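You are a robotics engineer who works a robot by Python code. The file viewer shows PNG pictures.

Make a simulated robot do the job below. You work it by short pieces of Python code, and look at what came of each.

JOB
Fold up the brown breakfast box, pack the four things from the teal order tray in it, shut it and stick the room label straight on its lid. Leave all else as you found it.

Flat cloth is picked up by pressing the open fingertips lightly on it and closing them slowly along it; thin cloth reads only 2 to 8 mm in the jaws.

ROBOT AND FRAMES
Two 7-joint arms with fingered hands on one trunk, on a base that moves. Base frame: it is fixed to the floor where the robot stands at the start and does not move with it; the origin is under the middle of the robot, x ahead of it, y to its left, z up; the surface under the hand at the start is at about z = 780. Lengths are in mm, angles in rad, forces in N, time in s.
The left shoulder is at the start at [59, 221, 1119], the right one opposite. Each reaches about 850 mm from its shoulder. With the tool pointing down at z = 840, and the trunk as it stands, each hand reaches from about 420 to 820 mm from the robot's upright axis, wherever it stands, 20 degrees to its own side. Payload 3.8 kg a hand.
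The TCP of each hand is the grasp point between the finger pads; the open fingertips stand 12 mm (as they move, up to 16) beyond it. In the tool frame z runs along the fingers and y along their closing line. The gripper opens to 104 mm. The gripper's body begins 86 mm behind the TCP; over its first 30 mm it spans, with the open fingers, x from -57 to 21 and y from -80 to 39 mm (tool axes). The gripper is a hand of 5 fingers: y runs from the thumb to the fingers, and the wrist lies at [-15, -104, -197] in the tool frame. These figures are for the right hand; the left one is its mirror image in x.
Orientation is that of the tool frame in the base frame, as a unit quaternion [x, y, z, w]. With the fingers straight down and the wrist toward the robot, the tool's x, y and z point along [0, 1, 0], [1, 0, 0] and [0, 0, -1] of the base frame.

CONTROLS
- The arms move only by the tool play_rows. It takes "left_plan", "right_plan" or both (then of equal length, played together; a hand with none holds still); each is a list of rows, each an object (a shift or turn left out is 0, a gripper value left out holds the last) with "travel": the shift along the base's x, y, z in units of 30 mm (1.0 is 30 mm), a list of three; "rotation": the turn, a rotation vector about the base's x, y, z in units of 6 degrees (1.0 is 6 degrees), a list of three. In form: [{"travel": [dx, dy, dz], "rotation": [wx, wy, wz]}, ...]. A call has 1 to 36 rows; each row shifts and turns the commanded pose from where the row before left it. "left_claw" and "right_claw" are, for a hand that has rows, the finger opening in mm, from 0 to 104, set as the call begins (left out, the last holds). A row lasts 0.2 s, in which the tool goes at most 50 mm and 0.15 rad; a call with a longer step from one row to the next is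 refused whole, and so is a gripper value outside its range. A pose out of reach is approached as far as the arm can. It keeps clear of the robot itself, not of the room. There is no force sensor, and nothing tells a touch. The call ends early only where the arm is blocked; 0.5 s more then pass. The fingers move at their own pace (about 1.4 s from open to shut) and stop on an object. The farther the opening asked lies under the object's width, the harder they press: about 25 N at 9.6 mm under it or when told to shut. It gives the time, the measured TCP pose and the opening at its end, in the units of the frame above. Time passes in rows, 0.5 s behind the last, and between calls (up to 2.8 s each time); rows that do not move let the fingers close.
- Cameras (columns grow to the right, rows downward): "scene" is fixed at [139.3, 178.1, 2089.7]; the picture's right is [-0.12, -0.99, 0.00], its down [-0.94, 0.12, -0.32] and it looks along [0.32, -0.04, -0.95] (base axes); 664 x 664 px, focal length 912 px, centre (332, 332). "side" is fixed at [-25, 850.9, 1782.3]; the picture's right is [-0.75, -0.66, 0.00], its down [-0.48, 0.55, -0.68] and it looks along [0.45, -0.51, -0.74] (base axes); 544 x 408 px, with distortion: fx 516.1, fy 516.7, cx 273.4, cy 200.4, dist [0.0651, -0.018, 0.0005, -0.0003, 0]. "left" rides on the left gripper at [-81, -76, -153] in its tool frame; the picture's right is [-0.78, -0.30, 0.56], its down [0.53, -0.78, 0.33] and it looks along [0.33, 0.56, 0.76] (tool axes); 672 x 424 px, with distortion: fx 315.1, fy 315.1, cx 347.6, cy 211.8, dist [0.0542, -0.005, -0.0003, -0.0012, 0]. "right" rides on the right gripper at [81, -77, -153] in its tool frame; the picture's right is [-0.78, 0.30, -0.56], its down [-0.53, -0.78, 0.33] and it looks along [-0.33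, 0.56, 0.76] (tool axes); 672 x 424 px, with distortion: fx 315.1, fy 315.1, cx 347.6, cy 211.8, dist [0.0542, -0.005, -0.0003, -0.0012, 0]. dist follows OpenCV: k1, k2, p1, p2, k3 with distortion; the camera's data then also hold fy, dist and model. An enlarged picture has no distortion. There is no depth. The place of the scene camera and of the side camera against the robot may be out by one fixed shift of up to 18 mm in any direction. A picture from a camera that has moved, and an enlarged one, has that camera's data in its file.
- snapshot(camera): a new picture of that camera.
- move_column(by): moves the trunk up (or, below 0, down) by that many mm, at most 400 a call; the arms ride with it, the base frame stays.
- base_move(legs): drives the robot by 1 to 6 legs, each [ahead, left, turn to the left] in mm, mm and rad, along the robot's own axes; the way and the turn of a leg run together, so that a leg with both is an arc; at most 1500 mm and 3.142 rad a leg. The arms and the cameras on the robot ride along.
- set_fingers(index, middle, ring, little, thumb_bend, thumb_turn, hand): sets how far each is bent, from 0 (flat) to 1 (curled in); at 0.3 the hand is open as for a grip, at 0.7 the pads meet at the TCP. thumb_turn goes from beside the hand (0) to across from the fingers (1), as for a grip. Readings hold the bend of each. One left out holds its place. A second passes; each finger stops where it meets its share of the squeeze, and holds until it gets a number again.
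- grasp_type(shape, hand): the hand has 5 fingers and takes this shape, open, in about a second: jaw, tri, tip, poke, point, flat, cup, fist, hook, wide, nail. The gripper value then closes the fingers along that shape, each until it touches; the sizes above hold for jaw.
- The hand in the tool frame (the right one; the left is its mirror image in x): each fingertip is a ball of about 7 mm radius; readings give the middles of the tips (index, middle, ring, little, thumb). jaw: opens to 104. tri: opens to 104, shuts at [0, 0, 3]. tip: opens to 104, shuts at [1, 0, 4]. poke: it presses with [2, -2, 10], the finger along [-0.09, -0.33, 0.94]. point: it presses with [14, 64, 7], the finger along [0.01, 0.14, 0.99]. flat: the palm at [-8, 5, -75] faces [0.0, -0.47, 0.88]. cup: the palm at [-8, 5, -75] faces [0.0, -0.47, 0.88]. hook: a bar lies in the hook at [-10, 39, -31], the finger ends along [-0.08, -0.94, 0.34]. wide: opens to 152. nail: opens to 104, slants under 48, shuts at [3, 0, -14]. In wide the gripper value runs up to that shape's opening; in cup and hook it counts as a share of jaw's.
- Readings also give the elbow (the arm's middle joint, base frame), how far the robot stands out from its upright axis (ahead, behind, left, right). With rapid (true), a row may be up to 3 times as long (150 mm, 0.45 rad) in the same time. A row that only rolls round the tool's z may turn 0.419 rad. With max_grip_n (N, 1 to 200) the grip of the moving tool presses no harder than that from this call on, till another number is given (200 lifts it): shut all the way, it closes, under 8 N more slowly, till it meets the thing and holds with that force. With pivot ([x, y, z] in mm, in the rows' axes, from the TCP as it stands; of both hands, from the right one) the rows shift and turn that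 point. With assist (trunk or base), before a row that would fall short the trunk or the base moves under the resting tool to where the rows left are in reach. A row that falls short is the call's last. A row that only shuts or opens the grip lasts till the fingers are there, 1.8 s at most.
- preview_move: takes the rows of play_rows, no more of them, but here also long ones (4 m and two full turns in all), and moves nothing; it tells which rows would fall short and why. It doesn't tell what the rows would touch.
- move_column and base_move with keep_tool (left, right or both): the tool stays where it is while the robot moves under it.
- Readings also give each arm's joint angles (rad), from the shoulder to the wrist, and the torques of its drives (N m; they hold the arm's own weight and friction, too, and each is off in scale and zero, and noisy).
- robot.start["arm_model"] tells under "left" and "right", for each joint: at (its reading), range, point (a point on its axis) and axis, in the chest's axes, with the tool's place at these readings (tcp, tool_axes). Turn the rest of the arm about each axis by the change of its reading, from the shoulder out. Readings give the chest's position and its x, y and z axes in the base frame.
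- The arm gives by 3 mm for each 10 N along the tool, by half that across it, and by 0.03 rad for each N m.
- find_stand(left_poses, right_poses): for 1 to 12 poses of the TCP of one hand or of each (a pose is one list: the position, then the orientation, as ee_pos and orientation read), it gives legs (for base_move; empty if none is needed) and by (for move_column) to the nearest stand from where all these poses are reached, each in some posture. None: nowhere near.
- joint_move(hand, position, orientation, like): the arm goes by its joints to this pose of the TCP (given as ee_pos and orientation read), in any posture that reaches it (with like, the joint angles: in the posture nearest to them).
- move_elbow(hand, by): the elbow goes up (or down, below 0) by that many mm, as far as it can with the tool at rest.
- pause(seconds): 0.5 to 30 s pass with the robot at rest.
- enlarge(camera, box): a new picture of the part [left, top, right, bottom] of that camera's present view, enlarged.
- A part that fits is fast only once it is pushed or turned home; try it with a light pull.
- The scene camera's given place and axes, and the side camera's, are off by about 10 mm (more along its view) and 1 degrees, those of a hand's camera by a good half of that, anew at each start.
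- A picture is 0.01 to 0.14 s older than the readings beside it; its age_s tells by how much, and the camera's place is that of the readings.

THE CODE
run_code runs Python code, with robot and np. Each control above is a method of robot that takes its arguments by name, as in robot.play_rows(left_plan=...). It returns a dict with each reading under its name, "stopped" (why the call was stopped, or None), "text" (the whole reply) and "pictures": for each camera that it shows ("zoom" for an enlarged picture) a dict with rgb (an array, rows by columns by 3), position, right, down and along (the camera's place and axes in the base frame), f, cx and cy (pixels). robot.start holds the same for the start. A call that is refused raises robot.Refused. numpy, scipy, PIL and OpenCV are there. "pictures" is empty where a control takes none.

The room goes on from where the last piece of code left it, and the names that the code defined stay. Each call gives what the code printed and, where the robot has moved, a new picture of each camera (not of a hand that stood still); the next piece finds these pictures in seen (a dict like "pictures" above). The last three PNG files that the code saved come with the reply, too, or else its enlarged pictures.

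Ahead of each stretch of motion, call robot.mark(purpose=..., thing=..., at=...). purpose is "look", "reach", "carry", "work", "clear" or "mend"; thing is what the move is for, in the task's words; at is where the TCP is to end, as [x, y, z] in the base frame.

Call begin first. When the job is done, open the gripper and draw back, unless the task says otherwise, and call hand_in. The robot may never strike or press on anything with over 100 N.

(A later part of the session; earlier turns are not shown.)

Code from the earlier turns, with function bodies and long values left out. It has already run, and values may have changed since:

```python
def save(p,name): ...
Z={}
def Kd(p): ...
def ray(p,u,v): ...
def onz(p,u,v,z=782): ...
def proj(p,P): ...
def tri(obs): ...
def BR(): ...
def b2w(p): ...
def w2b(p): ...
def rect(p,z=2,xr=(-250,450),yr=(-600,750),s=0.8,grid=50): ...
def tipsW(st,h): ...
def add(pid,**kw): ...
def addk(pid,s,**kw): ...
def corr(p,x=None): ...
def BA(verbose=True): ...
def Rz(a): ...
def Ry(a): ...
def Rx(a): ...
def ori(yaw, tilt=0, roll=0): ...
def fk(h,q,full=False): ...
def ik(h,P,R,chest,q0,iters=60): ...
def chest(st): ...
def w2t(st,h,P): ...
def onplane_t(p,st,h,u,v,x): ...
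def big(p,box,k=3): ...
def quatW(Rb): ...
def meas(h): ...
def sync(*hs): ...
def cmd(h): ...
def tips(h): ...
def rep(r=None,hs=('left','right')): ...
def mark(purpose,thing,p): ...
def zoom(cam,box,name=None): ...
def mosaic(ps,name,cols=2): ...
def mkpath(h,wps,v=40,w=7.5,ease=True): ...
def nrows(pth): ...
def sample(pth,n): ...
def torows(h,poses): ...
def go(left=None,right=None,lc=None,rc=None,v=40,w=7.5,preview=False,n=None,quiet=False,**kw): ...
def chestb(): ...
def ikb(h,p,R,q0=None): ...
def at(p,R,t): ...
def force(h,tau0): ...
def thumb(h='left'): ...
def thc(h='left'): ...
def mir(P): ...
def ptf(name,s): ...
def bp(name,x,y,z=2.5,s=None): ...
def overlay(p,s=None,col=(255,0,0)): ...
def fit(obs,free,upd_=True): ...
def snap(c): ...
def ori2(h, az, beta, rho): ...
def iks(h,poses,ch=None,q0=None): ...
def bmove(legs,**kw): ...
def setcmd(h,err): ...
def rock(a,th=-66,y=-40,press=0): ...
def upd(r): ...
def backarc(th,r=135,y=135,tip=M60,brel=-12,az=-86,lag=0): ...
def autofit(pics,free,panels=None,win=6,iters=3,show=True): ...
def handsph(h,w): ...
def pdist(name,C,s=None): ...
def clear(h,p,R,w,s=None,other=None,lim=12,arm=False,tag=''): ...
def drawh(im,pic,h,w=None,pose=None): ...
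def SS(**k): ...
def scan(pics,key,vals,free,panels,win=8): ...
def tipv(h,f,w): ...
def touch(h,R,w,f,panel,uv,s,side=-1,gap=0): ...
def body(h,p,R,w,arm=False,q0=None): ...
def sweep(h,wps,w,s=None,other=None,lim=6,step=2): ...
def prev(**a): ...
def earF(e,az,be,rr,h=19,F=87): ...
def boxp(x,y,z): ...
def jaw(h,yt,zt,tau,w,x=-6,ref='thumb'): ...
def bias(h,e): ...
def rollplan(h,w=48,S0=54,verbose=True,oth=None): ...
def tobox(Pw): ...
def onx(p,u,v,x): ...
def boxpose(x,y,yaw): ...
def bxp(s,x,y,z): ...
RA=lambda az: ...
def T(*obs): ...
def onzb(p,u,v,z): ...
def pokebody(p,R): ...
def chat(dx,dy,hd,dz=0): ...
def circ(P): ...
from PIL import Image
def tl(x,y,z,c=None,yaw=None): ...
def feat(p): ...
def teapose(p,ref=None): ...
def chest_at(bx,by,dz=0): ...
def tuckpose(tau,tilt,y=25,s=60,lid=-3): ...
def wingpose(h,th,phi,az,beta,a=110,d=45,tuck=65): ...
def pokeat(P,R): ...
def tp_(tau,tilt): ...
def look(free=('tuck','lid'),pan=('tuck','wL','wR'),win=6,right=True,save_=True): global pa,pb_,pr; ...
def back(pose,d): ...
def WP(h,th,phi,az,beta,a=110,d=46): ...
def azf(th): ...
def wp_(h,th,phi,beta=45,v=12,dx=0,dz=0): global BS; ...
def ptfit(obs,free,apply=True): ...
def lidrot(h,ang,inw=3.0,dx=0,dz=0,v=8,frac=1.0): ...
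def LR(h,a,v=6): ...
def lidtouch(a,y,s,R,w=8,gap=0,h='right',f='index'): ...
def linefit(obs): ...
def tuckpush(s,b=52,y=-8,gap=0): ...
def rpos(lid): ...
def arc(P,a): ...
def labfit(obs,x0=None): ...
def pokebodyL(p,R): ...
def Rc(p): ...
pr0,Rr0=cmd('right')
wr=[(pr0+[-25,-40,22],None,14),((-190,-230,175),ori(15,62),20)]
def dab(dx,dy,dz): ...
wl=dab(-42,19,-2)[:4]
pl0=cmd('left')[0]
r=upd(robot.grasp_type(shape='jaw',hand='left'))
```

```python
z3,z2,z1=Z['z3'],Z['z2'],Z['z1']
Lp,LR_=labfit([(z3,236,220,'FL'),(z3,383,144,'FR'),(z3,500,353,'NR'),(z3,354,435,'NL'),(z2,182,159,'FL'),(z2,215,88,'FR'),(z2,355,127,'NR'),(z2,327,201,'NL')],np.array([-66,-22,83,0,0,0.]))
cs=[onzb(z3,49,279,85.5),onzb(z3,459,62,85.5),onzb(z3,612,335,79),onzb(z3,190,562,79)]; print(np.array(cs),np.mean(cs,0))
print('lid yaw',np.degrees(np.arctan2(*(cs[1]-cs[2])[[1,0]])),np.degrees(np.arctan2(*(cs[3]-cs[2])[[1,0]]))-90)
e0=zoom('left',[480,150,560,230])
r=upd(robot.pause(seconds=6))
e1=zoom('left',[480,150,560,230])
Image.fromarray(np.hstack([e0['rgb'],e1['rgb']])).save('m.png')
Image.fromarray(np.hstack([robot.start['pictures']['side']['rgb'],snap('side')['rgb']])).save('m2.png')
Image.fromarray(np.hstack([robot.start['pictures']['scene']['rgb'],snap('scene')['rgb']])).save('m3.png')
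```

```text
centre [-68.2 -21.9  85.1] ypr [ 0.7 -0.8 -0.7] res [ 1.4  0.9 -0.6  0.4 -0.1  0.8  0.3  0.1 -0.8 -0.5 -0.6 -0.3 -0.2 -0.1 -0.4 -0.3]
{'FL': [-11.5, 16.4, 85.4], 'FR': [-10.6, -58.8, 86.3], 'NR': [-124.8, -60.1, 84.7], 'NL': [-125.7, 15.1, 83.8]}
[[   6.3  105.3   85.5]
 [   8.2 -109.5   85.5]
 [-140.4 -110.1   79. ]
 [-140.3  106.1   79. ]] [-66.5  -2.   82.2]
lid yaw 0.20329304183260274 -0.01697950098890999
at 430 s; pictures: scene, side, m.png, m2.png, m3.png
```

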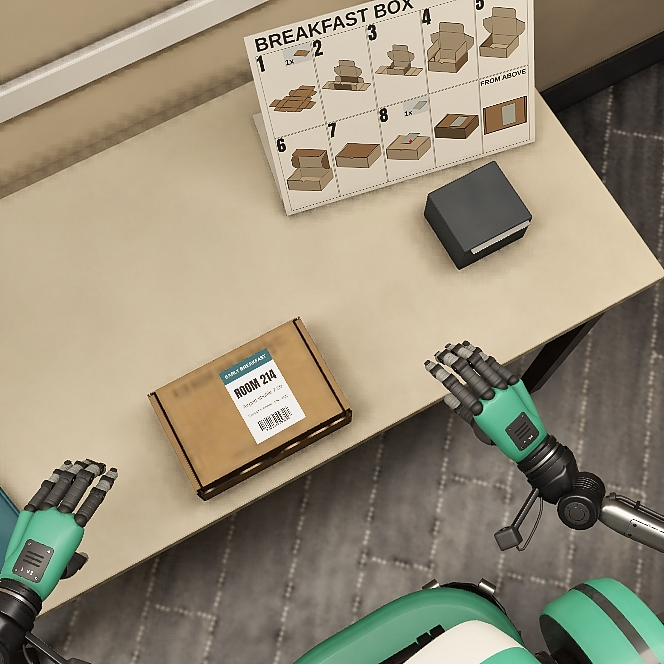

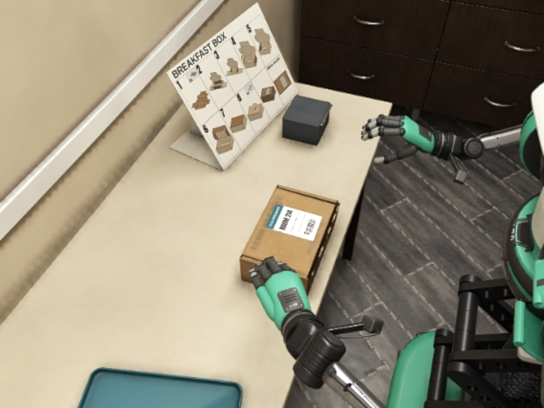

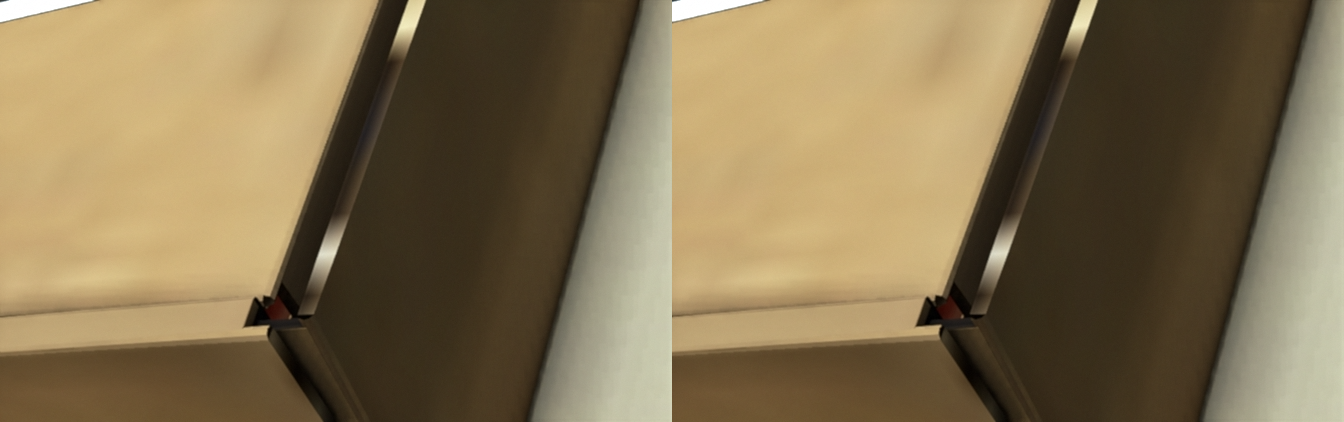

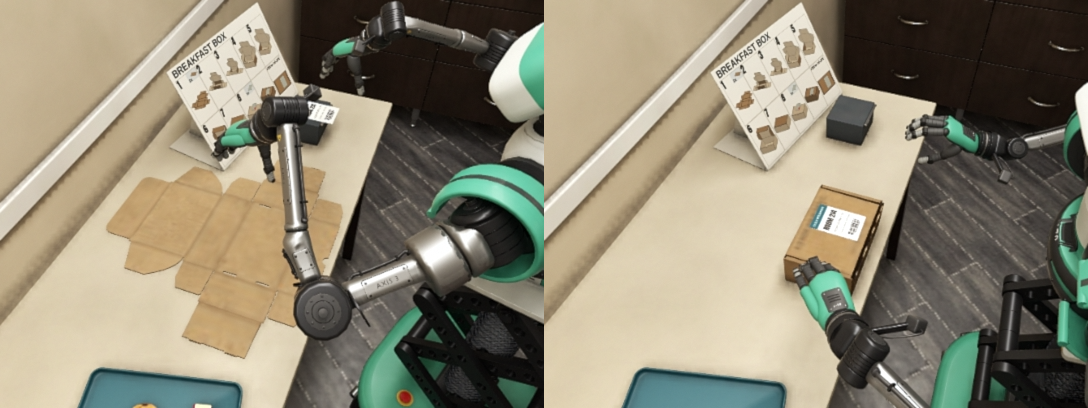

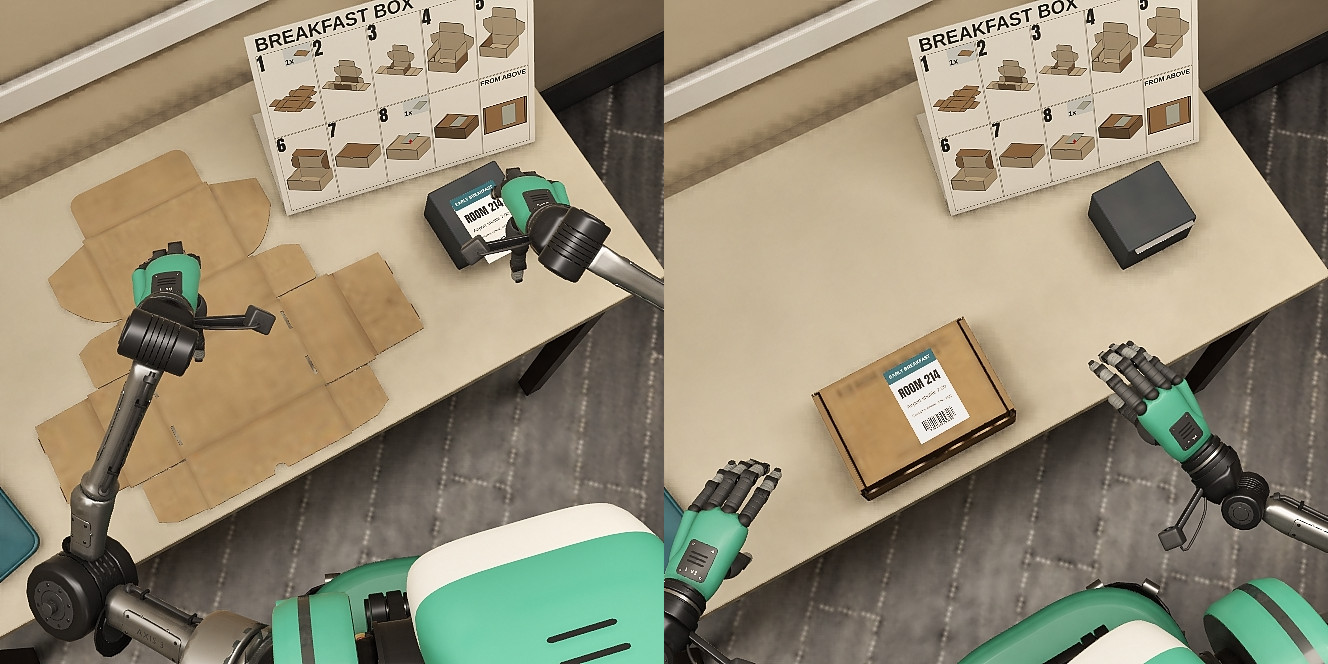

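Request:
hand_in()

```text
Handed in.
```

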